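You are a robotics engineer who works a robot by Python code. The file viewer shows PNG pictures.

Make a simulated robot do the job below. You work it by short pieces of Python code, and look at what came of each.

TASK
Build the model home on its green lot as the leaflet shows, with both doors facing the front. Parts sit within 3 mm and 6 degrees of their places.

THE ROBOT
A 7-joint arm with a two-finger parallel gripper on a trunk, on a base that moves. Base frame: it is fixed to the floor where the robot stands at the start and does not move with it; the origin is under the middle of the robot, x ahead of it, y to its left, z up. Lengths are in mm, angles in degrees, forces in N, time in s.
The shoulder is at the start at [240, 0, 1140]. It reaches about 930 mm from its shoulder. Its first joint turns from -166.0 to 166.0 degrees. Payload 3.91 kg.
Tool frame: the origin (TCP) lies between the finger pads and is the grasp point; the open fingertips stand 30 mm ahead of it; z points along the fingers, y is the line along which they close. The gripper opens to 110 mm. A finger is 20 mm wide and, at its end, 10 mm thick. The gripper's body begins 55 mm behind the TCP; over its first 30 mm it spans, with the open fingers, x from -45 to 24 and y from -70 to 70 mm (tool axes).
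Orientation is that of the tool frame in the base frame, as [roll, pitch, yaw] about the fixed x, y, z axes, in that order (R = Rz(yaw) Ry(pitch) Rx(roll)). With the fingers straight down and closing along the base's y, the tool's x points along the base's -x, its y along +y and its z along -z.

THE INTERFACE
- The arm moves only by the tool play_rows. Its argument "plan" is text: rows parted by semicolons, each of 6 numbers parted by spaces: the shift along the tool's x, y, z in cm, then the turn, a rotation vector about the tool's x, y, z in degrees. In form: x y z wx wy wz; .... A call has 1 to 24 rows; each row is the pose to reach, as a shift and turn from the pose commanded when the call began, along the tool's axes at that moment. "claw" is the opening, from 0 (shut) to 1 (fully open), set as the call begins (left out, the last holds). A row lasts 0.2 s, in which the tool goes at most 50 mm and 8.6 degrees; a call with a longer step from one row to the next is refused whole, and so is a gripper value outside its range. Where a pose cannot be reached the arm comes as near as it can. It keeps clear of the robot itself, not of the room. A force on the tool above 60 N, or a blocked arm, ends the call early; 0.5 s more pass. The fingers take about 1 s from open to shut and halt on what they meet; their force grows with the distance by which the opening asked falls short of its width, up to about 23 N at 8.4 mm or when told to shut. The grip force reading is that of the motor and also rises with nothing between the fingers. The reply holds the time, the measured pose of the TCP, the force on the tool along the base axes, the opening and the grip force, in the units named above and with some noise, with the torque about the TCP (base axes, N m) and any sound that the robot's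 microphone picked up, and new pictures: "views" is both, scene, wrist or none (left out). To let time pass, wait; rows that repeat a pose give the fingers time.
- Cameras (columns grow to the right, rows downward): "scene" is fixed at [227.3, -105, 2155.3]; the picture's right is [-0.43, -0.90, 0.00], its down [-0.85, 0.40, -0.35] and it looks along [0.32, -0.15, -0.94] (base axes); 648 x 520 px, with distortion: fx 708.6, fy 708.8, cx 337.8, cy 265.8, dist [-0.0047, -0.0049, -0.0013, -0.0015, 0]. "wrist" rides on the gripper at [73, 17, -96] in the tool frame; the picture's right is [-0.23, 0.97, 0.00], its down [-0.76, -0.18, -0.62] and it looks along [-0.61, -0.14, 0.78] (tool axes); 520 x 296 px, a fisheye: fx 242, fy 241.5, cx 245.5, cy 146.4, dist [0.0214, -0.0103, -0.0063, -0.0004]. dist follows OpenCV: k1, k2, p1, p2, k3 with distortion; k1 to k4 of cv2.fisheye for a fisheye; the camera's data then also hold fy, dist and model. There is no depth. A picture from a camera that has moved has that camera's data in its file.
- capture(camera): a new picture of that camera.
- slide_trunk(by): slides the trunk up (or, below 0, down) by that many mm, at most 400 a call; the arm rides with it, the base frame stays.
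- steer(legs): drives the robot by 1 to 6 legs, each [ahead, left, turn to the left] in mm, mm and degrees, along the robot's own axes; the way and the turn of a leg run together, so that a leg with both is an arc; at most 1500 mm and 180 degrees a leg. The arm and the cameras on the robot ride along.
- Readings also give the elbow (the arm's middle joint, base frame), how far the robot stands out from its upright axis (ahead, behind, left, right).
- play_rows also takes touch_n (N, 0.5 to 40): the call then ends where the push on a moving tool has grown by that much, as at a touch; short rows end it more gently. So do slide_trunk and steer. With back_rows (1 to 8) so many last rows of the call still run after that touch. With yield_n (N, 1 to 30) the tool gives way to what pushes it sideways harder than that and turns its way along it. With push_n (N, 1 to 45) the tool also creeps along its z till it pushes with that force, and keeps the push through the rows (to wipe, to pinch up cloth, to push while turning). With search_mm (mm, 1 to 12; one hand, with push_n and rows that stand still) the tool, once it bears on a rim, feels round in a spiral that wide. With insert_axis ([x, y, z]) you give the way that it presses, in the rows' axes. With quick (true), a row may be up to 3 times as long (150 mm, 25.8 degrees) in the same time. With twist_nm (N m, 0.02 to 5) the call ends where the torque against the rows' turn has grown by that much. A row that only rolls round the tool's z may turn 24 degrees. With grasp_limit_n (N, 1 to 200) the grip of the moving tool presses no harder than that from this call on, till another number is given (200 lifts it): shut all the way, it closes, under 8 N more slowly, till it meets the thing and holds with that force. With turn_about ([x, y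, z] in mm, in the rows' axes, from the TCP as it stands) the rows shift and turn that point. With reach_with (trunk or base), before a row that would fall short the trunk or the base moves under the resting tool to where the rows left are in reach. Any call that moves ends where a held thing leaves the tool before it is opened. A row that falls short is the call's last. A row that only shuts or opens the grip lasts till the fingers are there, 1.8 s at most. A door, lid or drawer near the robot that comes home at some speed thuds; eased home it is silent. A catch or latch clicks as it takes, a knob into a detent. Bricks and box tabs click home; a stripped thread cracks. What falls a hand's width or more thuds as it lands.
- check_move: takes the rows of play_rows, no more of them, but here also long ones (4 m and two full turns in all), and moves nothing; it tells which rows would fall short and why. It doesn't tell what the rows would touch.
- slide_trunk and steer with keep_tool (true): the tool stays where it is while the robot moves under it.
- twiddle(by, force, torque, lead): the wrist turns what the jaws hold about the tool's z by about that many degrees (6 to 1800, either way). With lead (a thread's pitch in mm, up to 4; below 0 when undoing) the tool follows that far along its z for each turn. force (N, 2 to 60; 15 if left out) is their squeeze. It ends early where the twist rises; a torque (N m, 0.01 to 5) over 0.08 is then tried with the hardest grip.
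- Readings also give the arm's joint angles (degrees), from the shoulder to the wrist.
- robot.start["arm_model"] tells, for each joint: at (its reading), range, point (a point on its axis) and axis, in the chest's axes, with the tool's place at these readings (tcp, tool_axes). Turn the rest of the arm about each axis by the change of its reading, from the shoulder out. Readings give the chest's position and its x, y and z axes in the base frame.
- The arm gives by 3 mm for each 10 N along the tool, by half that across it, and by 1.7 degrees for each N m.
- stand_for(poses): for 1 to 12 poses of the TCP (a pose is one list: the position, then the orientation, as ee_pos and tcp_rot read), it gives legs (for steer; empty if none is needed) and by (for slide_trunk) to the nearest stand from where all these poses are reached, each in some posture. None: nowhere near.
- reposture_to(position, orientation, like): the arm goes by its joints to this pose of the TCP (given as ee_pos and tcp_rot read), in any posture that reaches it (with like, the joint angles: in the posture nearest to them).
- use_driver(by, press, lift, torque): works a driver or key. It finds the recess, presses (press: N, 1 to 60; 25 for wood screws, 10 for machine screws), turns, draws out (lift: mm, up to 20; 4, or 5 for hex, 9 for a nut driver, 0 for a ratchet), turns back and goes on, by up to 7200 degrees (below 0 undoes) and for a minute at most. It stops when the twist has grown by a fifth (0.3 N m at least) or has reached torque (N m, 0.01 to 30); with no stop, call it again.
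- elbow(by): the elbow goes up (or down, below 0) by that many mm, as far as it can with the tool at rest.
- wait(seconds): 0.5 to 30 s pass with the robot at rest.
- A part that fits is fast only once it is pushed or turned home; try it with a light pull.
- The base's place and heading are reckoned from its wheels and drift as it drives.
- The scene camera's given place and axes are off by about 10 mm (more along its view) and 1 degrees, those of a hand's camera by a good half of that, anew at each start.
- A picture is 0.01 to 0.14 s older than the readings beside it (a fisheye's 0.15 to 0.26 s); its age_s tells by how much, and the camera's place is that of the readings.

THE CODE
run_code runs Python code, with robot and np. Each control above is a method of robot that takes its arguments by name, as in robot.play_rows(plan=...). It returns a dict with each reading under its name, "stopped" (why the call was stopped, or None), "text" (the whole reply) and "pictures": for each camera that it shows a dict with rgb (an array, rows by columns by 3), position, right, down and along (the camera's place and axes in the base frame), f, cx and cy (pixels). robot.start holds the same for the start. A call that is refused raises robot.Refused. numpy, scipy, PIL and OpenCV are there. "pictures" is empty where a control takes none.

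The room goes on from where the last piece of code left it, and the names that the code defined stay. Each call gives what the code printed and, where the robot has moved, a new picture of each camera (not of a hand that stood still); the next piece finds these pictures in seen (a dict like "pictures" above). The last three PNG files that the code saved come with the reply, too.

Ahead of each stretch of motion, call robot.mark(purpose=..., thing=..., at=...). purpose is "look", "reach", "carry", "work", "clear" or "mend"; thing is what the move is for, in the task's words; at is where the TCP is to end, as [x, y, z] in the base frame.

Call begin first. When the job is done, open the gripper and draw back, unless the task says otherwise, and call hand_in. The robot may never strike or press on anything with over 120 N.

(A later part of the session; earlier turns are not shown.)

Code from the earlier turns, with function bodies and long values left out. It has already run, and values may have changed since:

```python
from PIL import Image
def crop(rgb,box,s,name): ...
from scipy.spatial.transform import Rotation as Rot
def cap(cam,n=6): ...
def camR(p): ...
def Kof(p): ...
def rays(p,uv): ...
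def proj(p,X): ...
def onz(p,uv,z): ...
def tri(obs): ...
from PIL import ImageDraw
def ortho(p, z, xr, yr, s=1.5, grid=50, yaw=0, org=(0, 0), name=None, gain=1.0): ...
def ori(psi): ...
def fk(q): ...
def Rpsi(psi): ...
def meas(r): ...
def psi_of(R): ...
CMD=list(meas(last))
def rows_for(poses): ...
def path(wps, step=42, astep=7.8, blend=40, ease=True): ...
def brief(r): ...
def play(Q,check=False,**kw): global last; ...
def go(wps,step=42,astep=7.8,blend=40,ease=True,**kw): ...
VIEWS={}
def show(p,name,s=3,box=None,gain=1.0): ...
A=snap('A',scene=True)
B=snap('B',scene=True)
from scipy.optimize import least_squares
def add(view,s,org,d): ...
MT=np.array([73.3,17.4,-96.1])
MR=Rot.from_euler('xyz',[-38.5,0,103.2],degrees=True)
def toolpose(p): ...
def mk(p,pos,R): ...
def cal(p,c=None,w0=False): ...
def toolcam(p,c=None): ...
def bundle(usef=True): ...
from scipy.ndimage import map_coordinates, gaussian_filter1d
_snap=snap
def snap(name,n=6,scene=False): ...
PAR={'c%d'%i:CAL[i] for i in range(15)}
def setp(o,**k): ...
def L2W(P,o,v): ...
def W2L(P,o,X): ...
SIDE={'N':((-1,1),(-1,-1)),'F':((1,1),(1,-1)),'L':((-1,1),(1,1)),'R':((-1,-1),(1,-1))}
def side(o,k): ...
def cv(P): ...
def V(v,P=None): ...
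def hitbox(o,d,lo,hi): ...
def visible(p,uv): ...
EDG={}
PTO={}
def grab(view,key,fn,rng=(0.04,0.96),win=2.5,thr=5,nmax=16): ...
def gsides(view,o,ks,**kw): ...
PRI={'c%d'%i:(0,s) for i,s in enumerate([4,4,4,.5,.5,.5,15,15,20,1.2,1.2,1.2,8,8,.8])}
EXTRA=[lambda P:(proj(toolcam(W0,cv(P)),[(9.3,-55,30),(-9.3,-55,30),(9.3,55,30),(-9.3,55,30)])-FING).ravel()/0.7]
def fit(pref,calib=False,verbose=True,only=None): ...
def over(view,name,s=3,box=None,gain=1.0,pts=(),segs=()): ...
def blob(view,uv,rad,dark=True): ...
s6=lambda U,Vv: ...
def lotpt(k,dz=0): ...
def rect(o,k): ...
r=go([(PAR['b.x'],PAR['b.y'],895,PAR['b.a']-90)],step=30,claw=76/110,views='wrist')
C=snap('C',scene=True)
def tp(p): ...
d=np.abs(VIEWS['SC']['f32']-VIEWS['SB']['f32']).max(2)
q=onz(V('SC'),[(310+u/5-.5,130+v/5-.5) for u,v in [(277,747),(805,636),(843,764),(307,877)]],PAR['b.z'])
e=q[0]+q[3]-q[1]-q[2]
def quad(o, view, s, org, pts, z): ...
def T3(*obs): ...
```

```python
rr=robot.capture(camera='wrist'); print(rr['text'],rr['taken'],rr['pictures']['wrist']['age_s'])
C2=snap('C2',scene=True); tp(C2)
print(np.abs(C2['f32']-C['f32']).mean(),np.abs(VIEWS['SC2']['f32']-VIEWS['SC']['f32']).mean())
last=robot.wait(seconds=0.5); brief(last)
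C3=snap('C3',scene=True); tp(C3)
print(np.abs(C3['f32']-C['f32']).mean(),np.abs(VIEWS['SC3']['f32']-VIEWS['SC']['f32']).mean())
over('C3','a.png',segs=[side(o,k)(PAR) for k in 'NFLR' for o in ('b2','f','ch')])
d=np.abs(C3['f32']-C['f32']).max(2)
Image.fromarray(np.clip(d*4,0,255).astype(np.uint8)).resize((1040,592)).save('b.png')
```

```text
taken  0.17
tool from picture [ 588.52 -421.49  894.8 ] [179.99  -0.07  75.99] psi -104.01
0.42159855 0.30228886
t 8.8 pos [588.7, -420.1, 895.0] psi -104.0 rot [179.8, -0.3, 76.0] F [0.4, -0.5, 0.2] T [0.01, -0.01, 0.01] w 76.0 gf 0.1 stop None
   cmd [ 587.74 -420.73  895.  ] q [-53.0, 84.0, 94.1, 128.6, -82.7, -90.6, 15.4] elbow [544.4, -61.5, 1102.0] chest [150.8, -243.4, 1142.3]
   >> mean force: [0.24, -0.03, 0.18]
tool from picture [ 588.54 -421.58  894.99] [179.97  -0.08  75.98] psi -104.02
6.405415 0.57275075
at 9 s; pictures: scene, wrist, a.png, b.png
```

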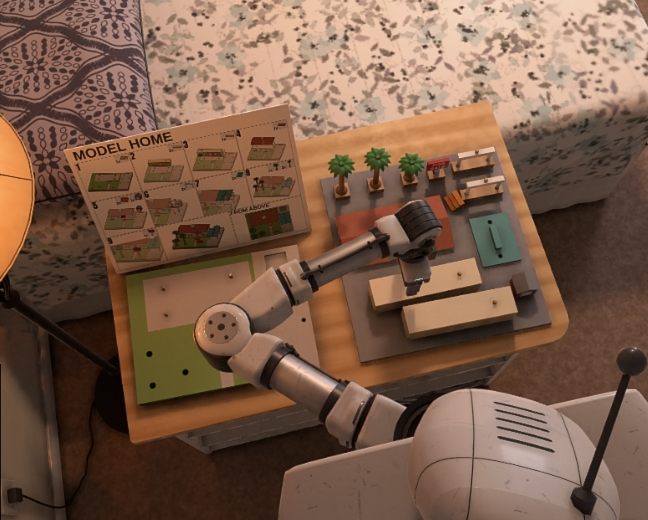

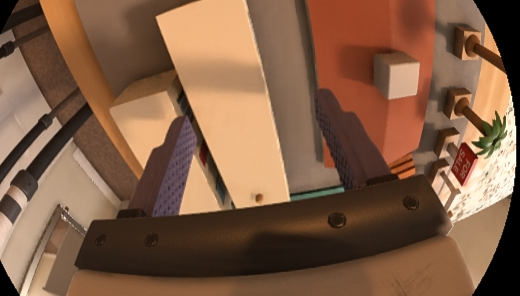

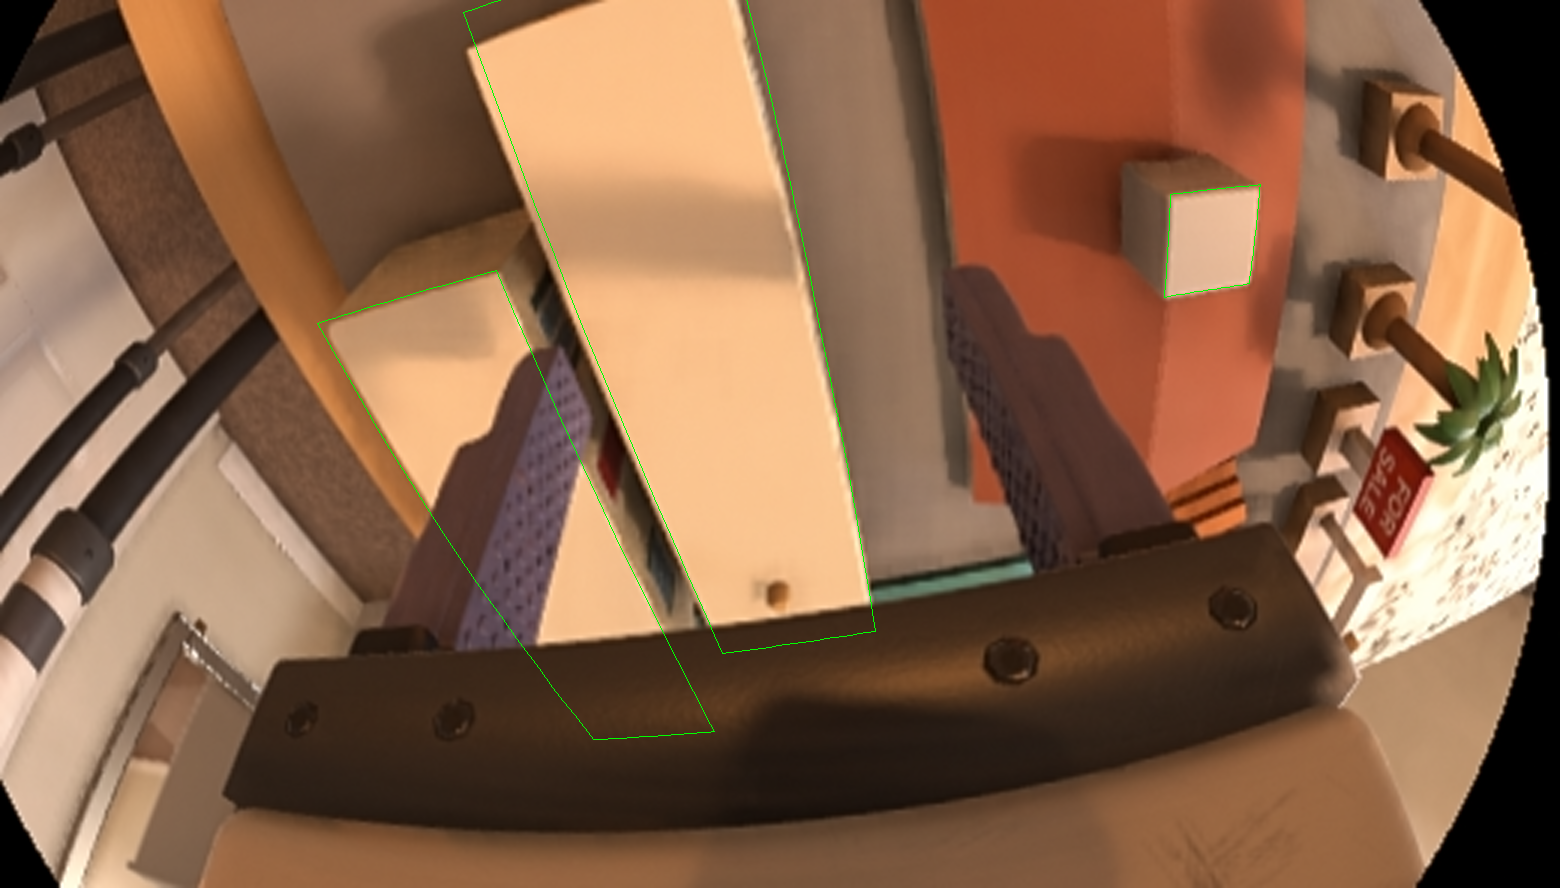

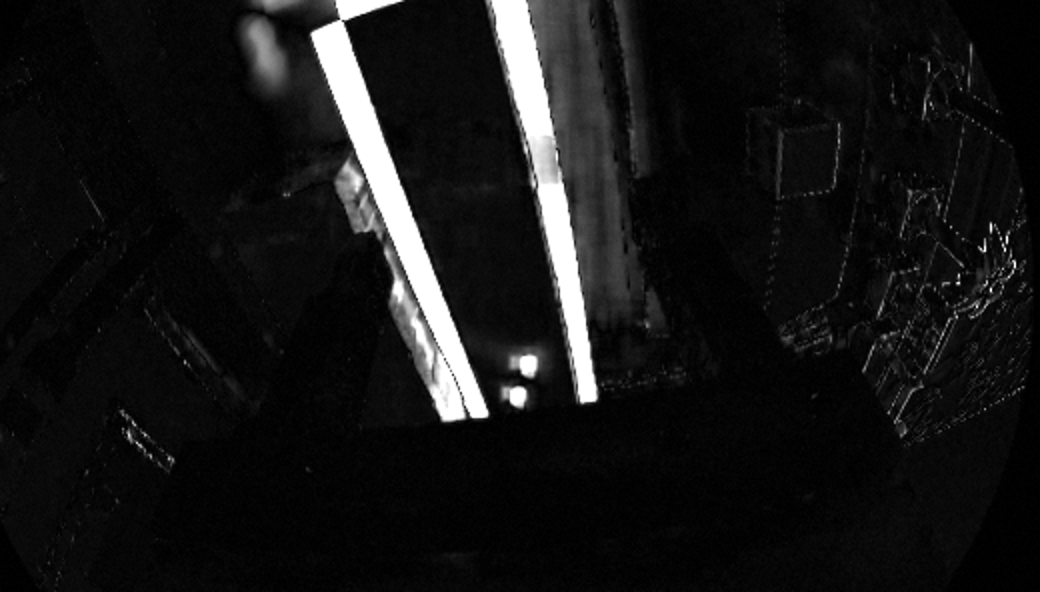

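```python
def loosen(v,s=(3,3,2,.15,.15,.6)):
    for i in range(6): PAR['v.%s%d'%(v,i)]=0.; PRI['v.%s%d'%(v,i)]=(0,s[i])
_TP={}
def V(v,P=None):
    P=P or PAR; p=VIEWS[v]; c=cv(P)
    if p['model']!='fisheye': return cal(p,c)
    if 'tp' not in p: p['tp']=toolpose(p)
    t,R=p['tp']
    if v=='W0':
        Z=Rot.from_euler('z',c[14],degrees=True); t=Z.apply(t)+[c[12],c[13],0]; R=Z*R
    if 'v.%s0'%v in P:
        d=np.array([P['v.%s%d'%(v,i)] for i in range(6)]); t=t+d[:3]; R=Rot.from_rotvec(np.radians(d[3:]))*R
    return mk(p,t+R.apply(MT+c[:3]),R*Rot.from_rotvec(np.radians(c[3:6]))*MR)
for v in ('W1','A','B'): loosen(v)
for k in list(EDG):
    if k[0] in('C','SC'): EDG.pop(k)
VIEWS['C']=C3; VIEWS['SC']=VIEWS['SC3']
setp('b2',x=PAR['b2.x']-4,y=PAR['b2.y']-5)
ALL=['v.','b.','b2.','ch.','f.','c.','l.','slab.','walk.L','walk.R','drv.L','h.t','h.s','h.k']
for it in range(3):
    gsides('SC','b2','LR'); gsides('SC','b2','NF',rng=[(.04,.27),(.66,.96)]); gsides('C','b2','NFL',win=4-it); gsides('C','f','NL',win=4-it)
    for v in 'ABC': gsides(v,'ch','NFLR',win=2)
    fit(ALL,True,it==2)
over('C','a.png'); over('SC','b.png',5,(310,130,570,370),1.2)
```

```text
b.x=587.53(0.35), b.y=-426.32(0.45), b.a=-14.09(0.24), b.z=835.38(0.67), b.L=220.63(0.33), b.W=56.64(0.15), f.x=481.81(0.47), f.y=-490.23(0.58), f.a=-14.57(0.24), f.z=835.40(0.66), f.L=220.52(0.32), f.W=56.64(0.16), c.x=594.80(0.94), c.y=-645.05(0.71), c.a=-14.13(0.28), c.z=791.41(0.80), c.L=83.42(0.26), c.W=111.75(0.28), l.x=678.68(1.62), l.y=-52.22(0.65), l.a=-14.73(0.24), l.z=801.20(0.81), l.L=361.44(0.37), l.W=271.17(0.42), slab.F=118.64(0.31), slab.N=5.99(0.25), slab.L=146.81(0.28), slab.R=-74.27(0.24), walk.L=15.12(0.23), walk.R=-9.18(0.23), drv.L=-82.53(0.23), b2.x=563.28(0.33), b2.y=-456.07(0.43), b2.a=-13.14(0.24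), b2.z=835.41(0.68), b2.L=220.62(0.34), b2.W=56.91(0.17), ch.x=702.92(0.47), ch.y=-460.87(0.78), ch.a=-13.15(0.41), ch.z=832.83(0.91), ch.L=29.49(0.16), ch.W=28.74(0.16), v.W10=-2.93(1.63), v.W11=-1.85(1.49), v.W12=-1.72(1.12), v.W13=0.02(0.10), v.W14=0.02(0.11), v.W15=-0.23(0.13), v.A0=-1.72(1.22), v.A1=0.61(1.18), v.A2=-1.08(0.88), v.A3=-0.21(0.22), v.A4=0.13(0.20), v.A5=-0.20(0.16), v.B0=1.18(0.40), v.B1=-1.83(0.30), v.B2=-0.04(0.29), v.B3=-0.01(0.11), v.B4=-0.02(0.11), v.B5=-0.00(0.07), c0=0.96(0.47), c1=-2.77(0.47), c2=2.37(0.59), c3=0.50(0.08), c4=-0.19(0.10), c5=-0.05(0.23), c6=-22.77(3.93), c7=-5.54(3.66), c8=24.12(1.58), c9=0.67(0.13), c10=-0.51(0.16), c11=-0.17(0.24), c12=-2.65(1.10), c13=-2.49(1.41), c14=-0.17(0.10)
bad: {('W1', 'cF'): 0.58, ('W1', 'cR'): 0.62} rms 0.15
at 9 s; pictures: a.png, b.png
```

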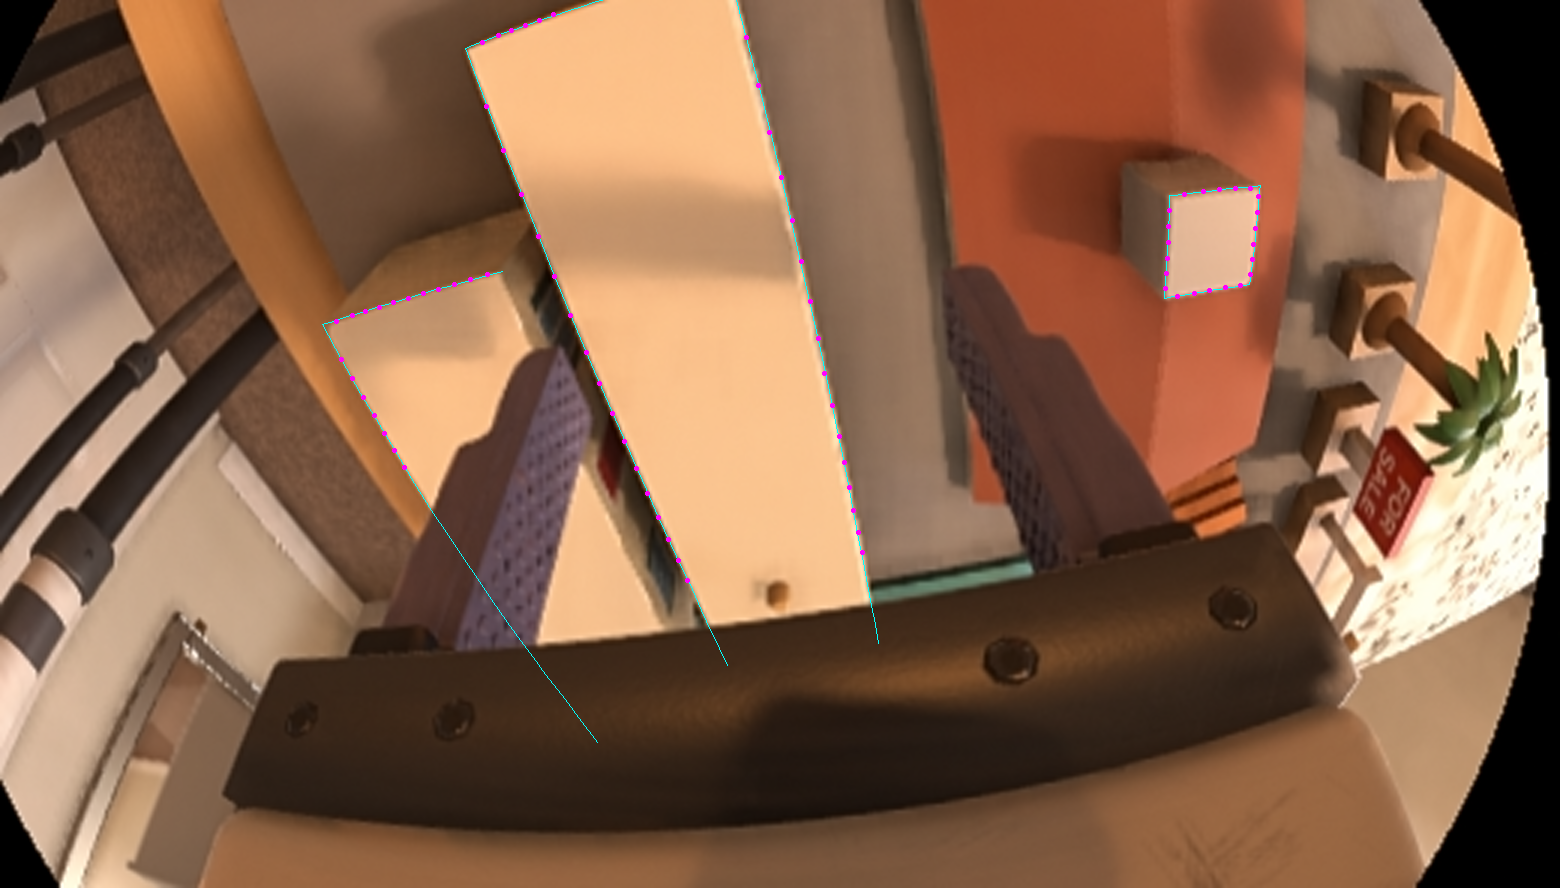

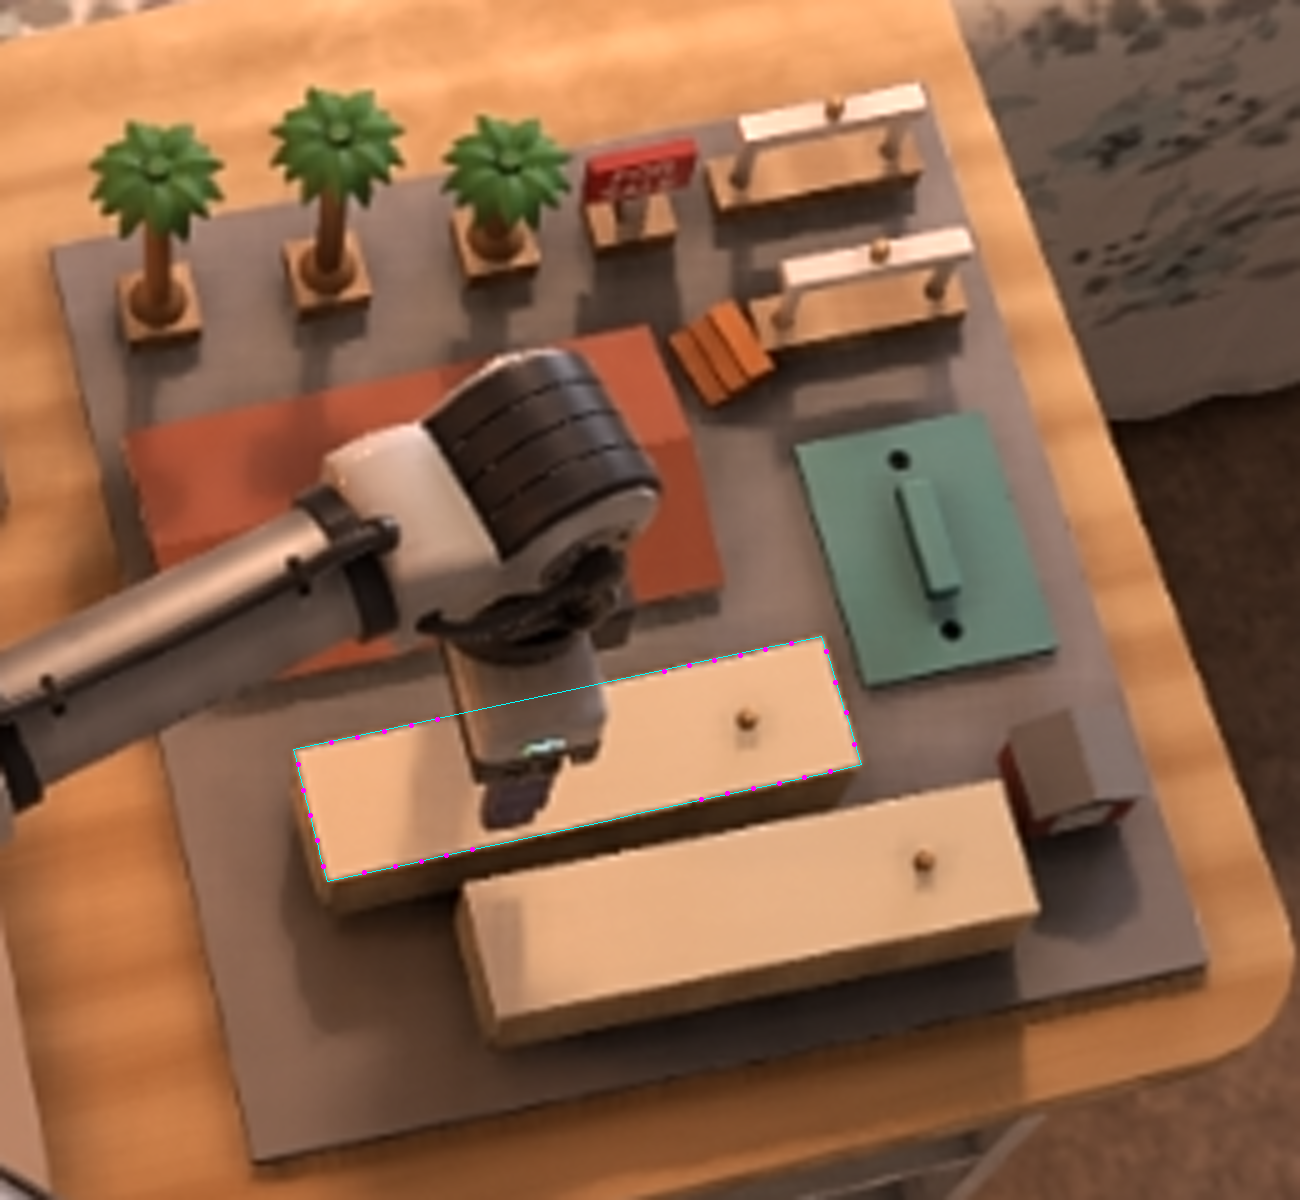

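```python
print(EXTRA[0](PAR)*.7)
def tool_over(view,name,s,box,gain=1.3,extra=()):
    p=toolcam(VIEWS[view],cv(PAR)); show(p,name,s,box,gain); im=Image.open(name); d=ImageDraw.Draw(im); g=VIEWS[view]['w']/2
    T=lambda uv:(np.array(uv)-np.array(box[:2])+.5)*s-.5
    sg=[]
    for y in (-g,g): sg+=[((10,y,30),(-10,y,30)),((10,y,30),(10,y,-40)),((-10,y,30),(-10,y,-40)),((10,y,30),(10,y+10*np.sign(y),30))]
    for a,b in sg+list(extra):
        a=np.array(a,float); b=np.array(b,float); d.line([tuple(q) for q in T(proj(p,a+np.linspace(0,1,20)[:,None]*(b-a)))],fill=(0,255,0))
    im.save(name)
tool_over('C','a.png',5,(110,70,410,230)); tool_over('A','b.png',4.5,(90,70,440,230))
```

```text
[-0.15  0.15  0.27 -0.07  0.17  0.5  -0.36 -0.44]
at 9 s; pictures: a.png, b.png
```

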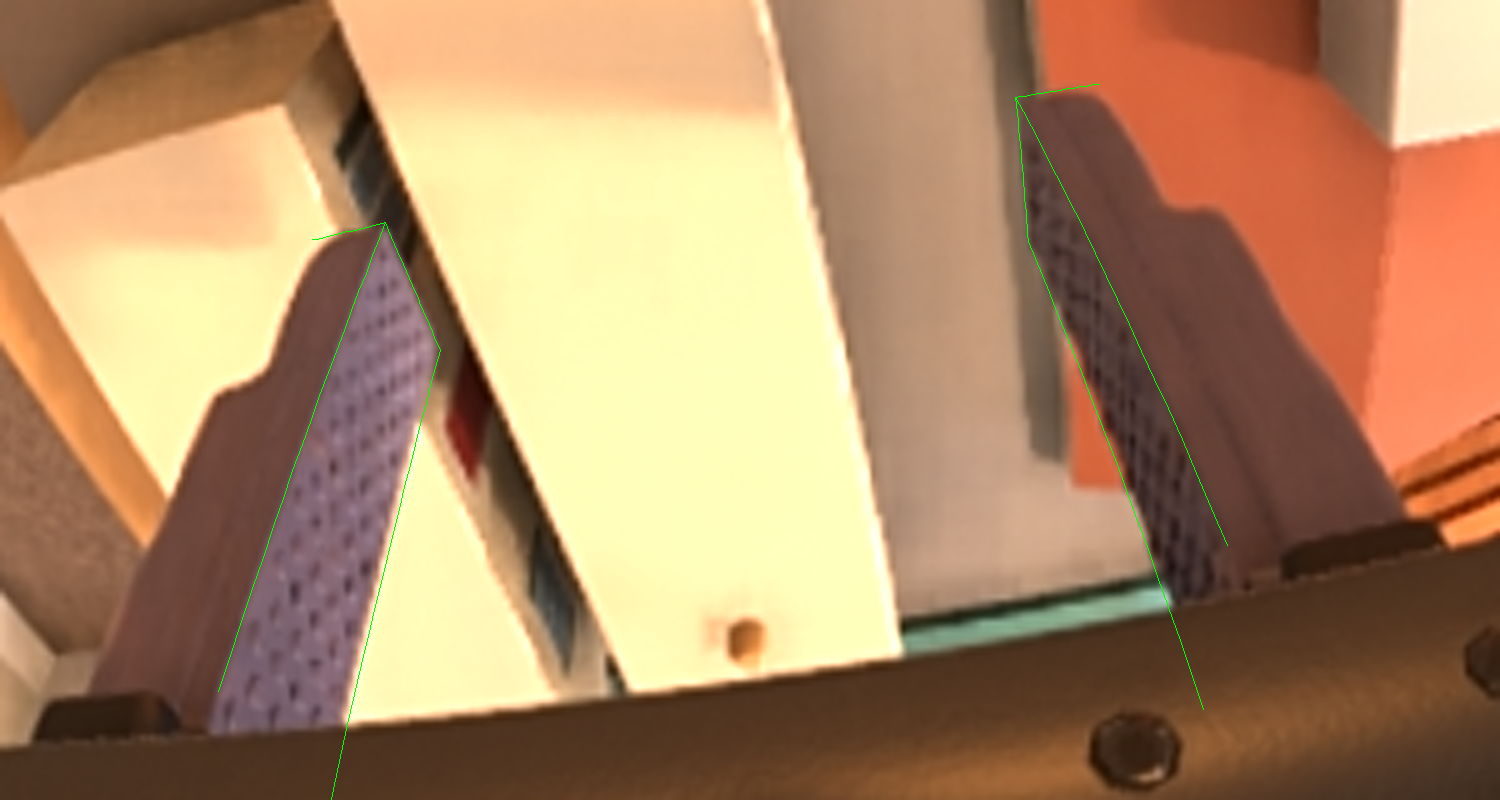

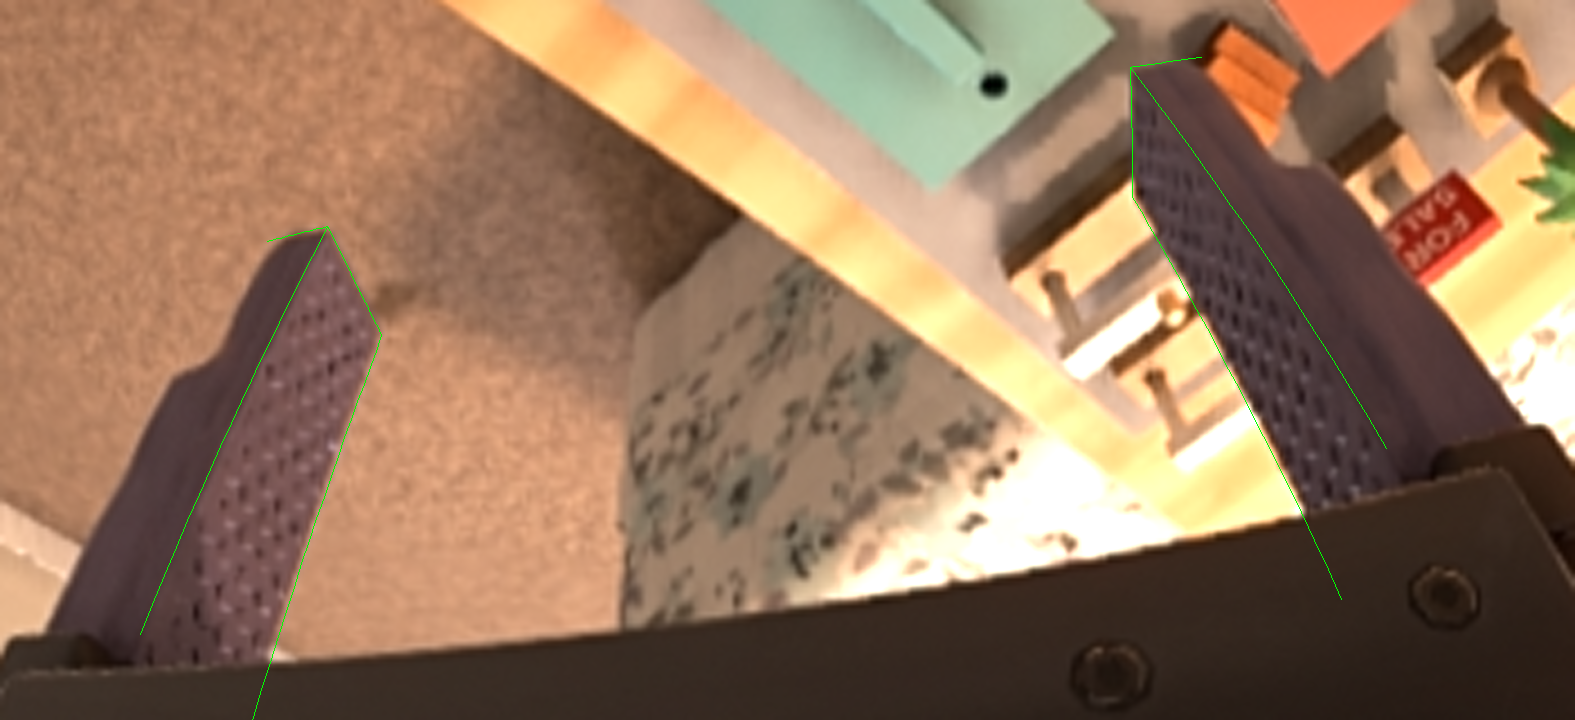

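```python
def sync():
    p=robot.capture(camera='wrist')['pictures']['wrist']; CMD[:]=toolpose(p); return CMD[0]
def gohold(wps,hold=1,step=42,astep=7.8,blend=40,**kw):
    Q=path(wps,step,astep,blend); Q=np.r_[Q,[Q[-1]]*hold] if hold else Q
    return play(Q,**kw)
sync()
g=L2W(PAR,'b2',(2.3,0,0))
robot.mark(purpose="reach",thing="back wall block",at=[g[0],g[1],851])
gohold([(g[0],g[1],872,PAR['b2.a']-90)],step=16,hold=0,claw=64/110)
D=snap('D',scene=True); tp(D)
print('tcp in block frame',W2L(PAR,'b2',toolpose(D)[0]))
gsides('D','b2','NF'); gsides('D','f','NL'); gsides('D','ch','NFLR')
over('D','a.png')
```

```text
t 10.0 pos [565.2, -456.5, 872.5] psi -103.2 rot [179.9, -0.2, 76.8] F [-0.2, -0.2, 0.1] T [0.02, 0.0, 0.01] w 63.9 gf 0.1 stop None
   cmd [ 565.52 -456.59  872.  ] q [-47.0, 81.5, 97.0, 128.6, -78.9, -90.2, 8.1] elbow [563.5, -94.1, 1081.8] chest [150.8, -243.4, 1142.3]
   >> joints allow a turn about the tool's z of: [160.0, -180.0]
tool from picture [ 563.71 -456.4   871.82] [179.92  -0.28  76.85] psi -103.15
tcp in block frame [ 0.5  -0.23 36.42]
at 10 s; pictures: scene, wrist, a.png
```

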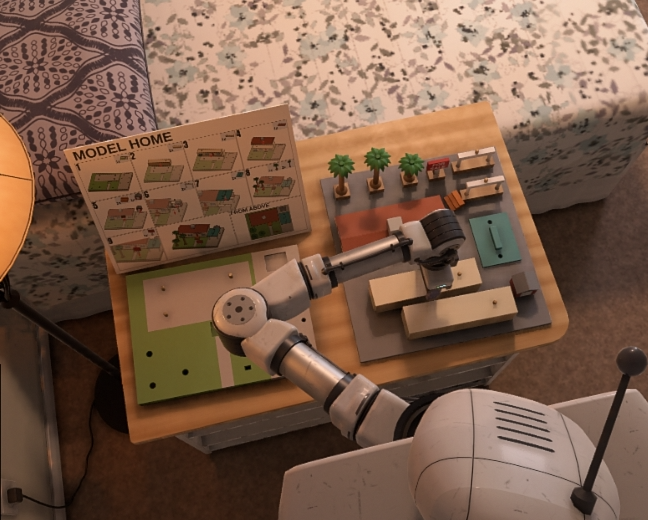

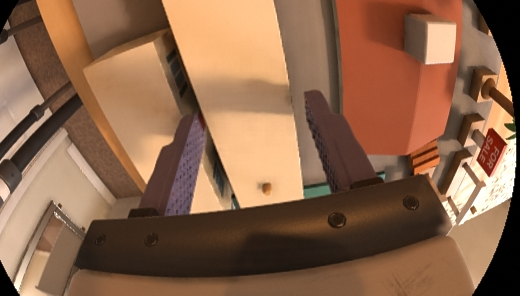

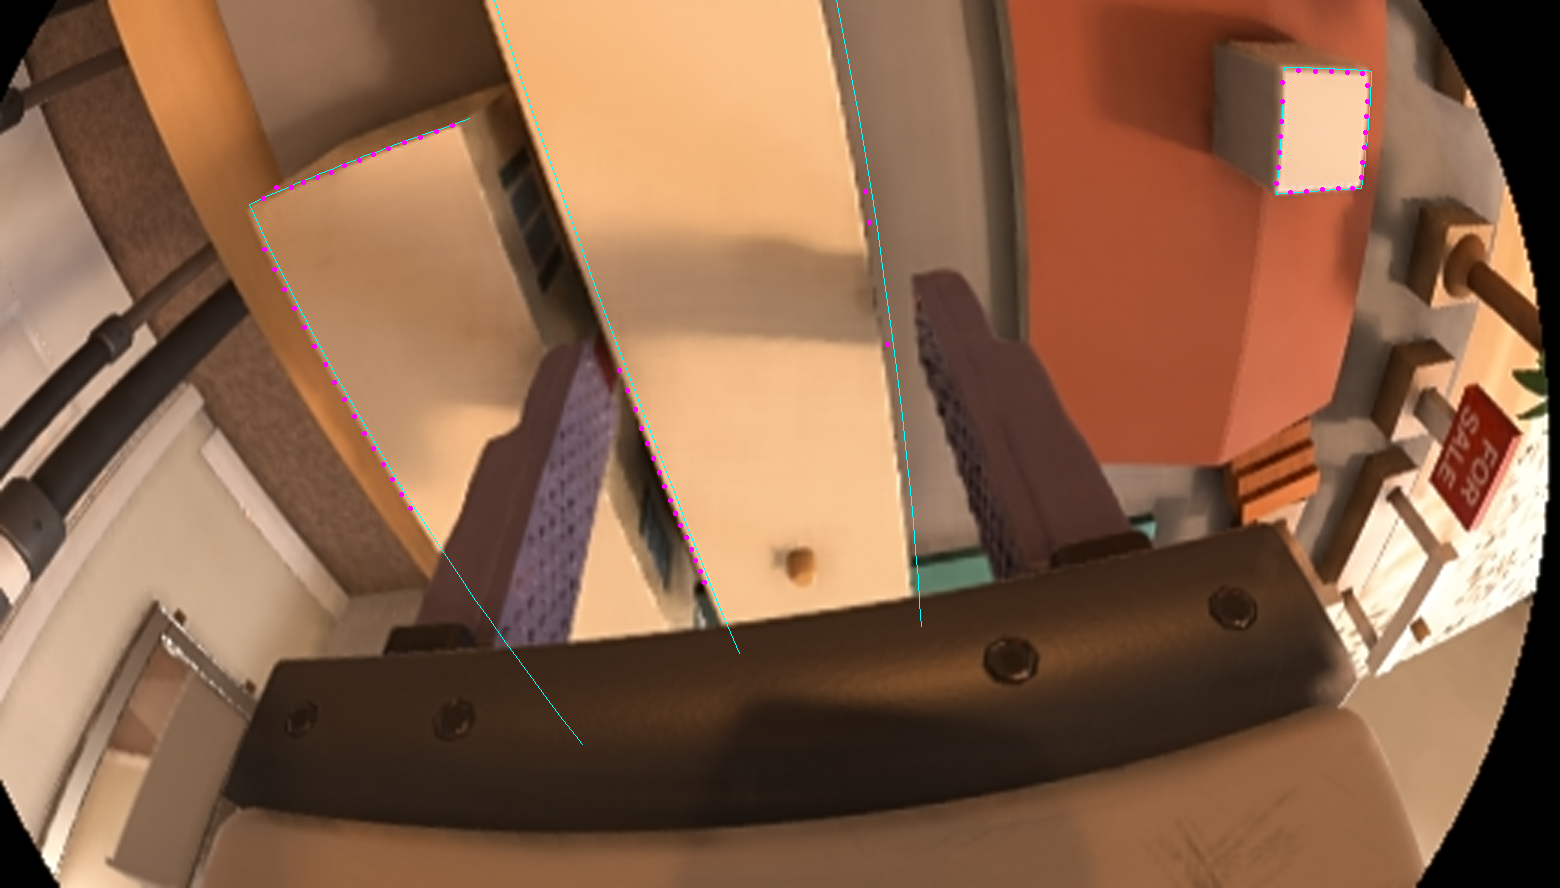

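```python
def mul(a,b): return (a[0]+a[1].apply(b[0]),a[1]*b[1])
def inv(a): return (-a[1].inv().apply(a[0]),a[1].inv())
def dif(a,b): return np.r_[a[0]-b[0],np.degrees((a[1]*b[1].inv()).as_rotvec())]
st=(np.array([277.8,-680.9,1125.2]),Rot.from_euler('xyz',[-180,-.1,167.1],degrees=True))
VIEWS['W1']['tcp']=st
ch={'W1':st,'A':A['cmd'],'B':B['cmd']}
ch['C']=mul(ch['B'],mul(inv(toolpose(B)),C['cmd'])); ch['D']=mul(ch['C'],mul(inv(toolpose(C3)),D['cmd']))
def align(pairs,w=None):
    c0=np.mean([a[0] for a,b in pairs],0)
    def G(x):
        R=Rot.from_rotvec(np.radians(x[3:])); return (c0+x[:3]-R.apply(c0),R)
    s=least_squares(lambda x:np.concatenate([dif(mul(G(x),a),b)/[.6,.6,.4,.15,.15,.06] for a,b in pairs]),np.zeros(6)); return G(s.x)
G=align([(ch[k],f(k)) for k in ch for f in (lambda k:VIEWS[k]['tcp'],lambda k:toolpose(VIEWS[k]))])
for k in ch:
    c=mul(G,ch[k]); print(k,c[0],c[1].as_euler('xyz',degrees=True),'meas',dif(VIEWS[k]['tcp'],c),'pic',dif(toolpose(VIEWS[k]),c)); VIEWS[k]['tp']=c
    loosen(k,(1,1,.7,.15,.15,.15))
for it in range(2):
    gsides('D','b2','NF',win=4-2*it); gsides('D','f','NL',win=4-2*it); gsides('D','ch','NFLR',win=4-2*it)
    fit(ALL,True,it==1)
def vtool(v):
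    t,R=VIEWS[v]['tp']; d=np.array([PAR.get('v.%s%d'%(v,i),0) for i in range(6)]); return t+d[:3],Rot.from_rotvec(np.radians(d[3:]))*R
print('tcp in block frame',W2L(PAR,'b2',vtool('D')[0]),W2L(PAR,'f',vtool('D')[0]))
print(EXTRA[0](PAR)*.7)
```

```text
W1 [ 278.52 -680.6  1125.44] [-179.98   -0.04  167.12] meas [-0.72 -0.3  -0.24  0.03  0.05 -0.02] pic [ 0.9   0.94  0.64  0.06 -0.05  0.06]
A [ 520.8  -629.68 1020.43] [179.98   0.06 130.02] meas [ 0.3  -1.22 -0.03 -0.05 -0.15 -0.02] pic [ 0.47 -0.23 -0.27 -0.06 -0.19 -0.04]
B [ 590.77 -424.69  975.37] [179.94   0.02  77.02] meas [-1.67 -0.21 -0.07 -0.24  0.22  0.08] pic [ 0.02  0.65 -0.08 -0.1   0.1   0.  ]
C [ 587.86 -421.24  895.08] [179.92  -0.12  75.99] meas [ 0.84  1.14 -0.08  0.15 -0.16  0.01] pic [ 0.68 -0.34 -0.09 -0.02  0.06 -0.01]
D [ 564.87 -456.24  872.06] [179.95  -0.04  76.87] meas [ 0.33 -0.26  0.44  0.15 -0.09 -0.07] pic [-1.15 -0.16 -0.23  0.23 -0.08 -0.02]
b.x=587.49(0.69), b.y=-425.30(0.71), b.a=-13.97(0.19), b.z=834.90(0.74), b.L=220.70(0.32), b.W=56.57(0.13), f.x=481.94(0.64), f.y=-489.43(0.68), f.a=-14.44(0.19), f.z=834.95(0.73), f.L=220.59(0.32), f.W=56.58(0.14), c.x=595.23(0.77), c.y=-643.90(0.77), c.a=-14.00(0.22), c.z=791.15(0.87), c.L=83.62(0.24), c.W=111.85(0.26), l.x=677.68(1.58), l.y=-50.92(0.89), l.a=-14.59(0.18), l.z=800.66(0.85), l.L=361.45(0.37), l.W=271.18(0.41), slab.F=118.64(0.31), slab.N=5.99(0.25), slab.L=146.81(0.28), slab.R=-74.27(0.24), walk.L=15.12(0.23), walk.R=-9.18(0.23), drv.L=-82.52(0.23), b2.x=563.07(0.65), b2.y=-455.03(0.69), b2.a=-13.01(0.19), b2.z=834.90(0.74), b2.L=220.69(0.32), b2.W=56.60(0.13), ch.x=702.52(0.76), ch.y=-459.14(0.92), ch.a=-13.25(0.38), ch.z=834.89(0.93), ch.L=28.89(0.18), ch.W=28.48(0.16), v.W10=-0.79(1.00), v.W11=-0.62(0.96), v.W12=-0.62(0.79), v.W13=0.02(0.09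), v.W14=-0.02(0.10), v.W15=-0.03(0.10), v.A0=-0.28(0.78), v.A1=0.15(0.71), v.A2=0.14(0.56), v.A3=-0.01(0.12), v.A4=0.10(0.15), v.A5=-0.08(0.11), v.B0=0.63(0.71), v.B1=-0.69(0.67), v.B2=-0.11(0.38), v.B3=-0.04(0.11), v.B4=-0.13(0.14), v.B5=0.03(0.08), v.C0=-0.17(0.66), v.C1=0.51(0.65), v.C2=0.09(0.35), v.C3=0.03(0.14), v.C4=-0.52(0.15), v.C5=0.07(0.09), v.D0=0.79(0.63), v.D1=0.66(0.62), v.D2=-0.19(0.38), v.D3=-0.06(0.14), v.D4=-0.05(0.12), v.D5=0.00(0.08), c0=0.83(0.46), c1=-2.79(0.42), c2=2.07(0.57), c3=0.50(0.07), c4=-0.06(0.09), c5=-0.07(0.18), c6=-23.52(3.93), c7=-5.05(3.30), c8=23.69(1.57), c9=0.66(0.12), c10=-0.51(0.16), c11=-0.03(0.18), c12=-2.95(1.17), c13=-2.66(1.23), c14=-0.05(0.10)
bad: {('W1', 'cF'): 0.59, ('W1', 'cR'): 0.62, ('C', 'b2F'): 0.49, ('D', 'chN'): 0.62, ('D', 'chR'): 0.52} rms 0.19
tcp in block frame [ 2.65  0.05 36.97] [72.63 53.67 36.92]
[-0.01  0.18  0.37 -0.03  0.08  0.63 -0.43 -0.32]
at 10 s; pictures: none, as the robot has not moved
```

```python
setp('b3',**{k:PAR['b2.'+k] for k in 'xyazLW'})
EXTRA.append(lambda P:np.array([P['b3.z']-P['b.z'],P['b3.L']-P['b.L'],P['b3.W']-P['b.W']])/0.1)
for k in [('C','b2F'),('D','b2N'),('D','b2F'),('W1','cF'),('W1','cR')]: EDG.pop(k)
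ALL.append('b3.')
for it in range(2):
    gsides('D','b3','NF',win=3); gsides('SD','b3','LR'); gsides('SD','b3','NF',rng=[(.04,.4),(.85,.96)])
    fit(ALL,True,it==1)
print('tcp in block frame',W2L(PAR,'b3',vtool('D')[0]),W2L(PAR,'f',vtool('D')[0]))
print(EXTRA[0](PAR)*.7)
over('SD','b.png',5,(310,130,570,370),1.2)
```

```text
b.x=587.09(0.65), b.y=-425.19(0.71), b.a=-13.89(0.19), b.z=834.85(0.75), b.L=220.56(0.31), b.W=56.41(0.13), f.x=481.58(0.61), f.y=-489.41(0.68), f.a=-14.36(0.19), f.z=834.93(0.74), f.L=220.53(0.32), f.W=56.45(0.15), c.x=595.06(0.76), c.y=-643.54(0.79), c.a=-13.97(0.23), c.z=791.09(0.89), c.L=83.41(0.26), c.W=111.76(0.27), l.x=676.84(1.55), l.y=-50.75(0.89), l.a=-14.52(0.18), l.z=800.42(0.85), l.L=361.44(0.37), l.W=271.09(0.42), slab.F=118.60(0.31), slab.N=5.98(0.25), slab.L=146.82(0.28), slab.R=-74.27(0.24), walk.L=15.11(0.23), walk.R=-9.20(0.23), drv.L=-82.53(0.23), b2.x=562.79(0.63), b2.y=-454.89(0.69), b2.a=-13.04(0.20), b2.z=834.83(0.75), b2.L=220.56(0.32), b2.W=56.39(0.15), ch.x=702.39(0.73), ch.y=-459.07(0.93), ch.a=-13.27(0.37), ch.z=834.59(0.97), ch.L=28.85(0.17), ch.W=28.34(0.15), v.W10=-0.91(1.04), v.W11=-0.64(0.97), v.W12=-0.18(0.63), v.W13=-0.01(0.09), v.W14=-0.01(0.10), v.W15=-0.01(0.10), v.A0=-0.16(0.77), v.A1=0.28(0.73), v.A2=-0.21(0.59), v.A3=-0.01(0.12), v.A4=0.11(0.16), v.A5=-0.08(0.11), v.B0=0.23(0.66), v.B1=-0.71(0.67), v.B2=-0.07(0.39), v.B3=-0.02(0.11), v.B4=-0.14(0.14), v.B5=0.07(0.08), v.C0=0.62(0.64), v.C1=0.35(0.64), v.C2=0.17(0.36), v.C3=0.06(0.15), v.C4=-0.07(0.13), v.C5=-0.04(0.09), v.D0=0.19(0.59), v.D1=0.74(0.62), v.D2=-0.37(0.40), v.D3=-0.04(0.13), v.D4=-0.13(0.13), v.D5=0.04(0.09), b3.x=562.53(0.63), b3.y=-454.92(0.70), b3.a=-12.95(0.19), b3.z=834.85(0.75), b3.L=220.55(0.32), b3.W=56.25(0.16), c0=0.71(0.46), c1=-2.77(0.42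), c2=2.00(0.57), c3=0.50(0.07), c4=-0.01(0.09), c5=-0.07(0.18), c6=-23.88(3.91), c7=-6.53(3.38), c8=23.44(1.56), c9=0.70(0.12), c10=-0.49(0.16), c11=0.04(0.18), c12=-3.48(1.15), c13=-3.16(1.24), c14=0.01(0.10)
bad: {} rms 0.14
tcp in block frame [ 2.6   0.01 36.84] [72.45 53.56 36.75]
[-0.02  0.16  0.36 -0.03  0.06  0.63 -0.43 -0.31]
at 10 s; pictures: b.png
```

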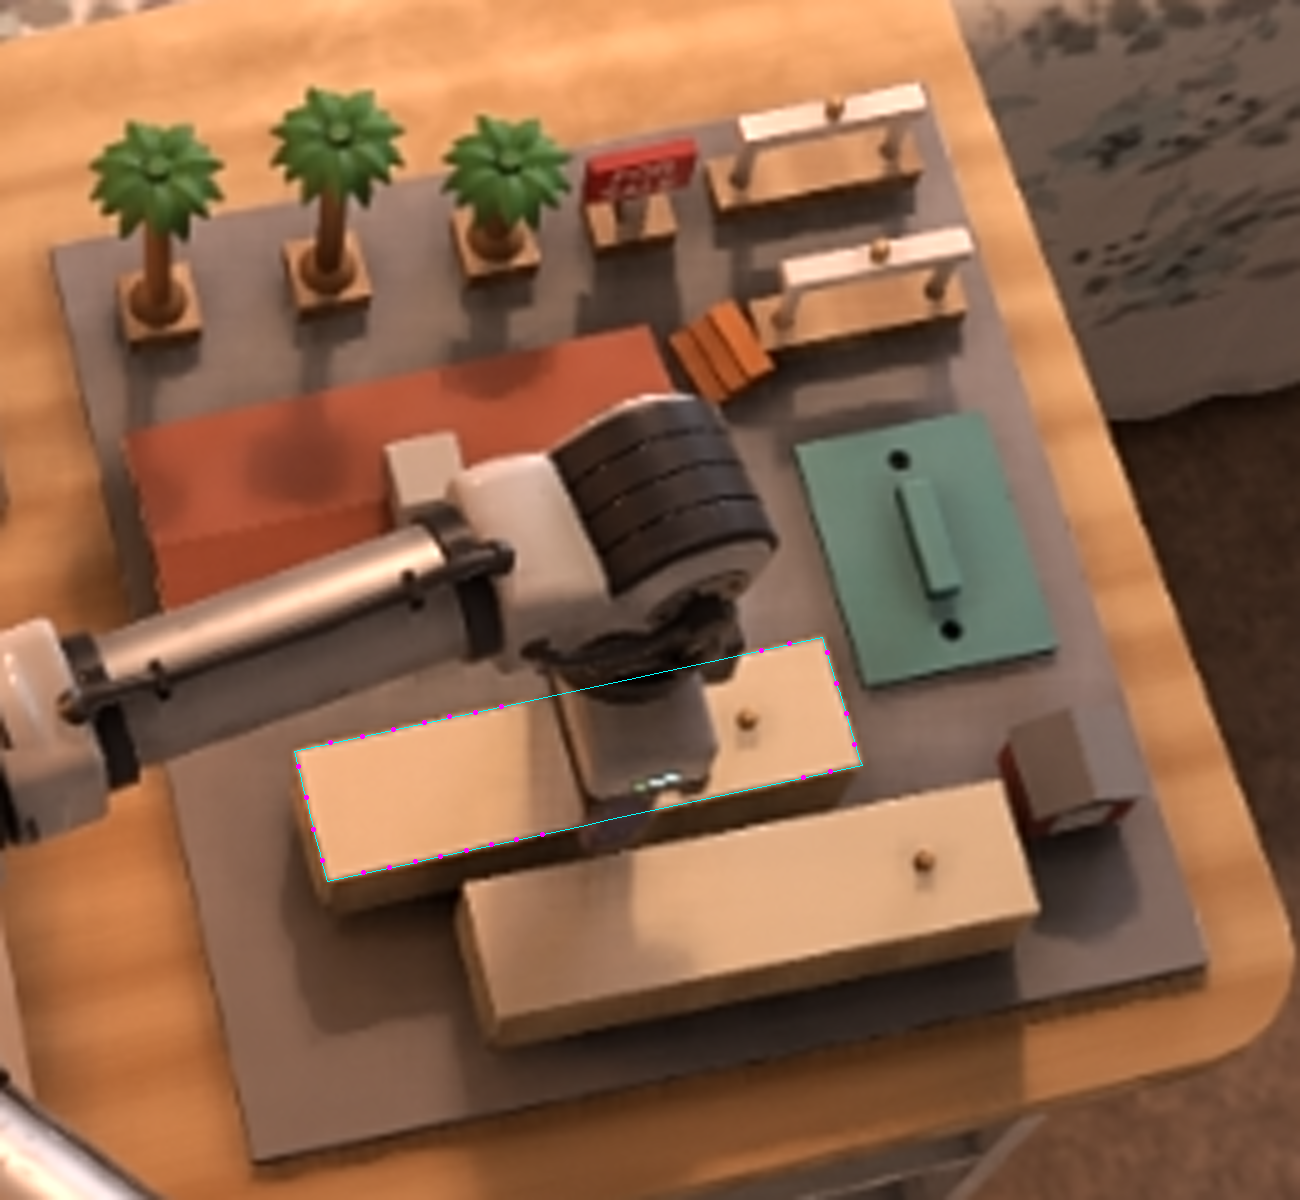

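```python
CMD[:]=vtool('D')
def snap(name,n=5,scene=True,s=(.7,.7,.5,.12,.12,.12)):
    p=_snap(name,n,scene); p['w']=last['gripper_width']; p['tp']=(CMD[0].copy(),CMD[1]); loosen(name,s)
    print(name,'meas-cmd',dif(p['tcp'],p['tp']),'pic-cmd',dif(toolpose(p),p['tp'])); return p
ps=PAR['b3.a']-90
g=L2W(PAR,'b3',(2.3,0,0))
r=go([(g[0],g[1],850,ps)],step=8,touch_n=4)
if not r['stopped']:
    g=L2W(PAR,'b3',(0.3,0,0))
    play(np.array([(g[0],g[1],850,ps)]*2),claw=0)
    E=snap('E')
    over('E','a.png',segs=[side(o,k)(PAR) for k in 'NFLR' for o in ('b3','f','ch')])
```

```text
t 11.3 pos [564.2, -456.6, 851.0] psi -103.3 rot [179.9, -0.2, 76.7] F [0.2, 0.3, 0.1] T [-0.01, -0.03, 0.0] w 63.9 gf 0.1 stop None
   cmd [ 564.77 -455.44  850.  ] q [-47.0, 80.8, 100.1, 128.0, -76.5, -88.1, 8.3] elbow [563.5, -96.0, 1074.6] chest [149.0, -243.6, 1140.2]
   >> joints allow a turn about the tool's z of: [160.0, -190.0]
t 12.3 pos [563.2, -456.1, 849.4] psi -102.8 rot [180.0, -0.2, 77.2] F [0.7, -0.1, -0.5] T [0.0, 0.0, 0.04] w 55.7 gf 22.8 stop None
   cmd [ 562.82 -454.99  850.  ] q [-47.0, 80.6, 100.1, 128.2, -76.4, -88.2, 7.7] elbow [559.6, -93.8, 1077.9] chest [149.0, -243.6, 1140.3]
   >> joints allow a turn about the tool's z of: [160.0, -190.0]
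E meas-cmd [ 0.38 -1.11 -0.6   0.19 -0.04  0.15] pic-cmd [-0.62 -1.5   0.36  0.23 -0.11  0.08]
at 12 s; pictures: scene, wrist, a.png
```

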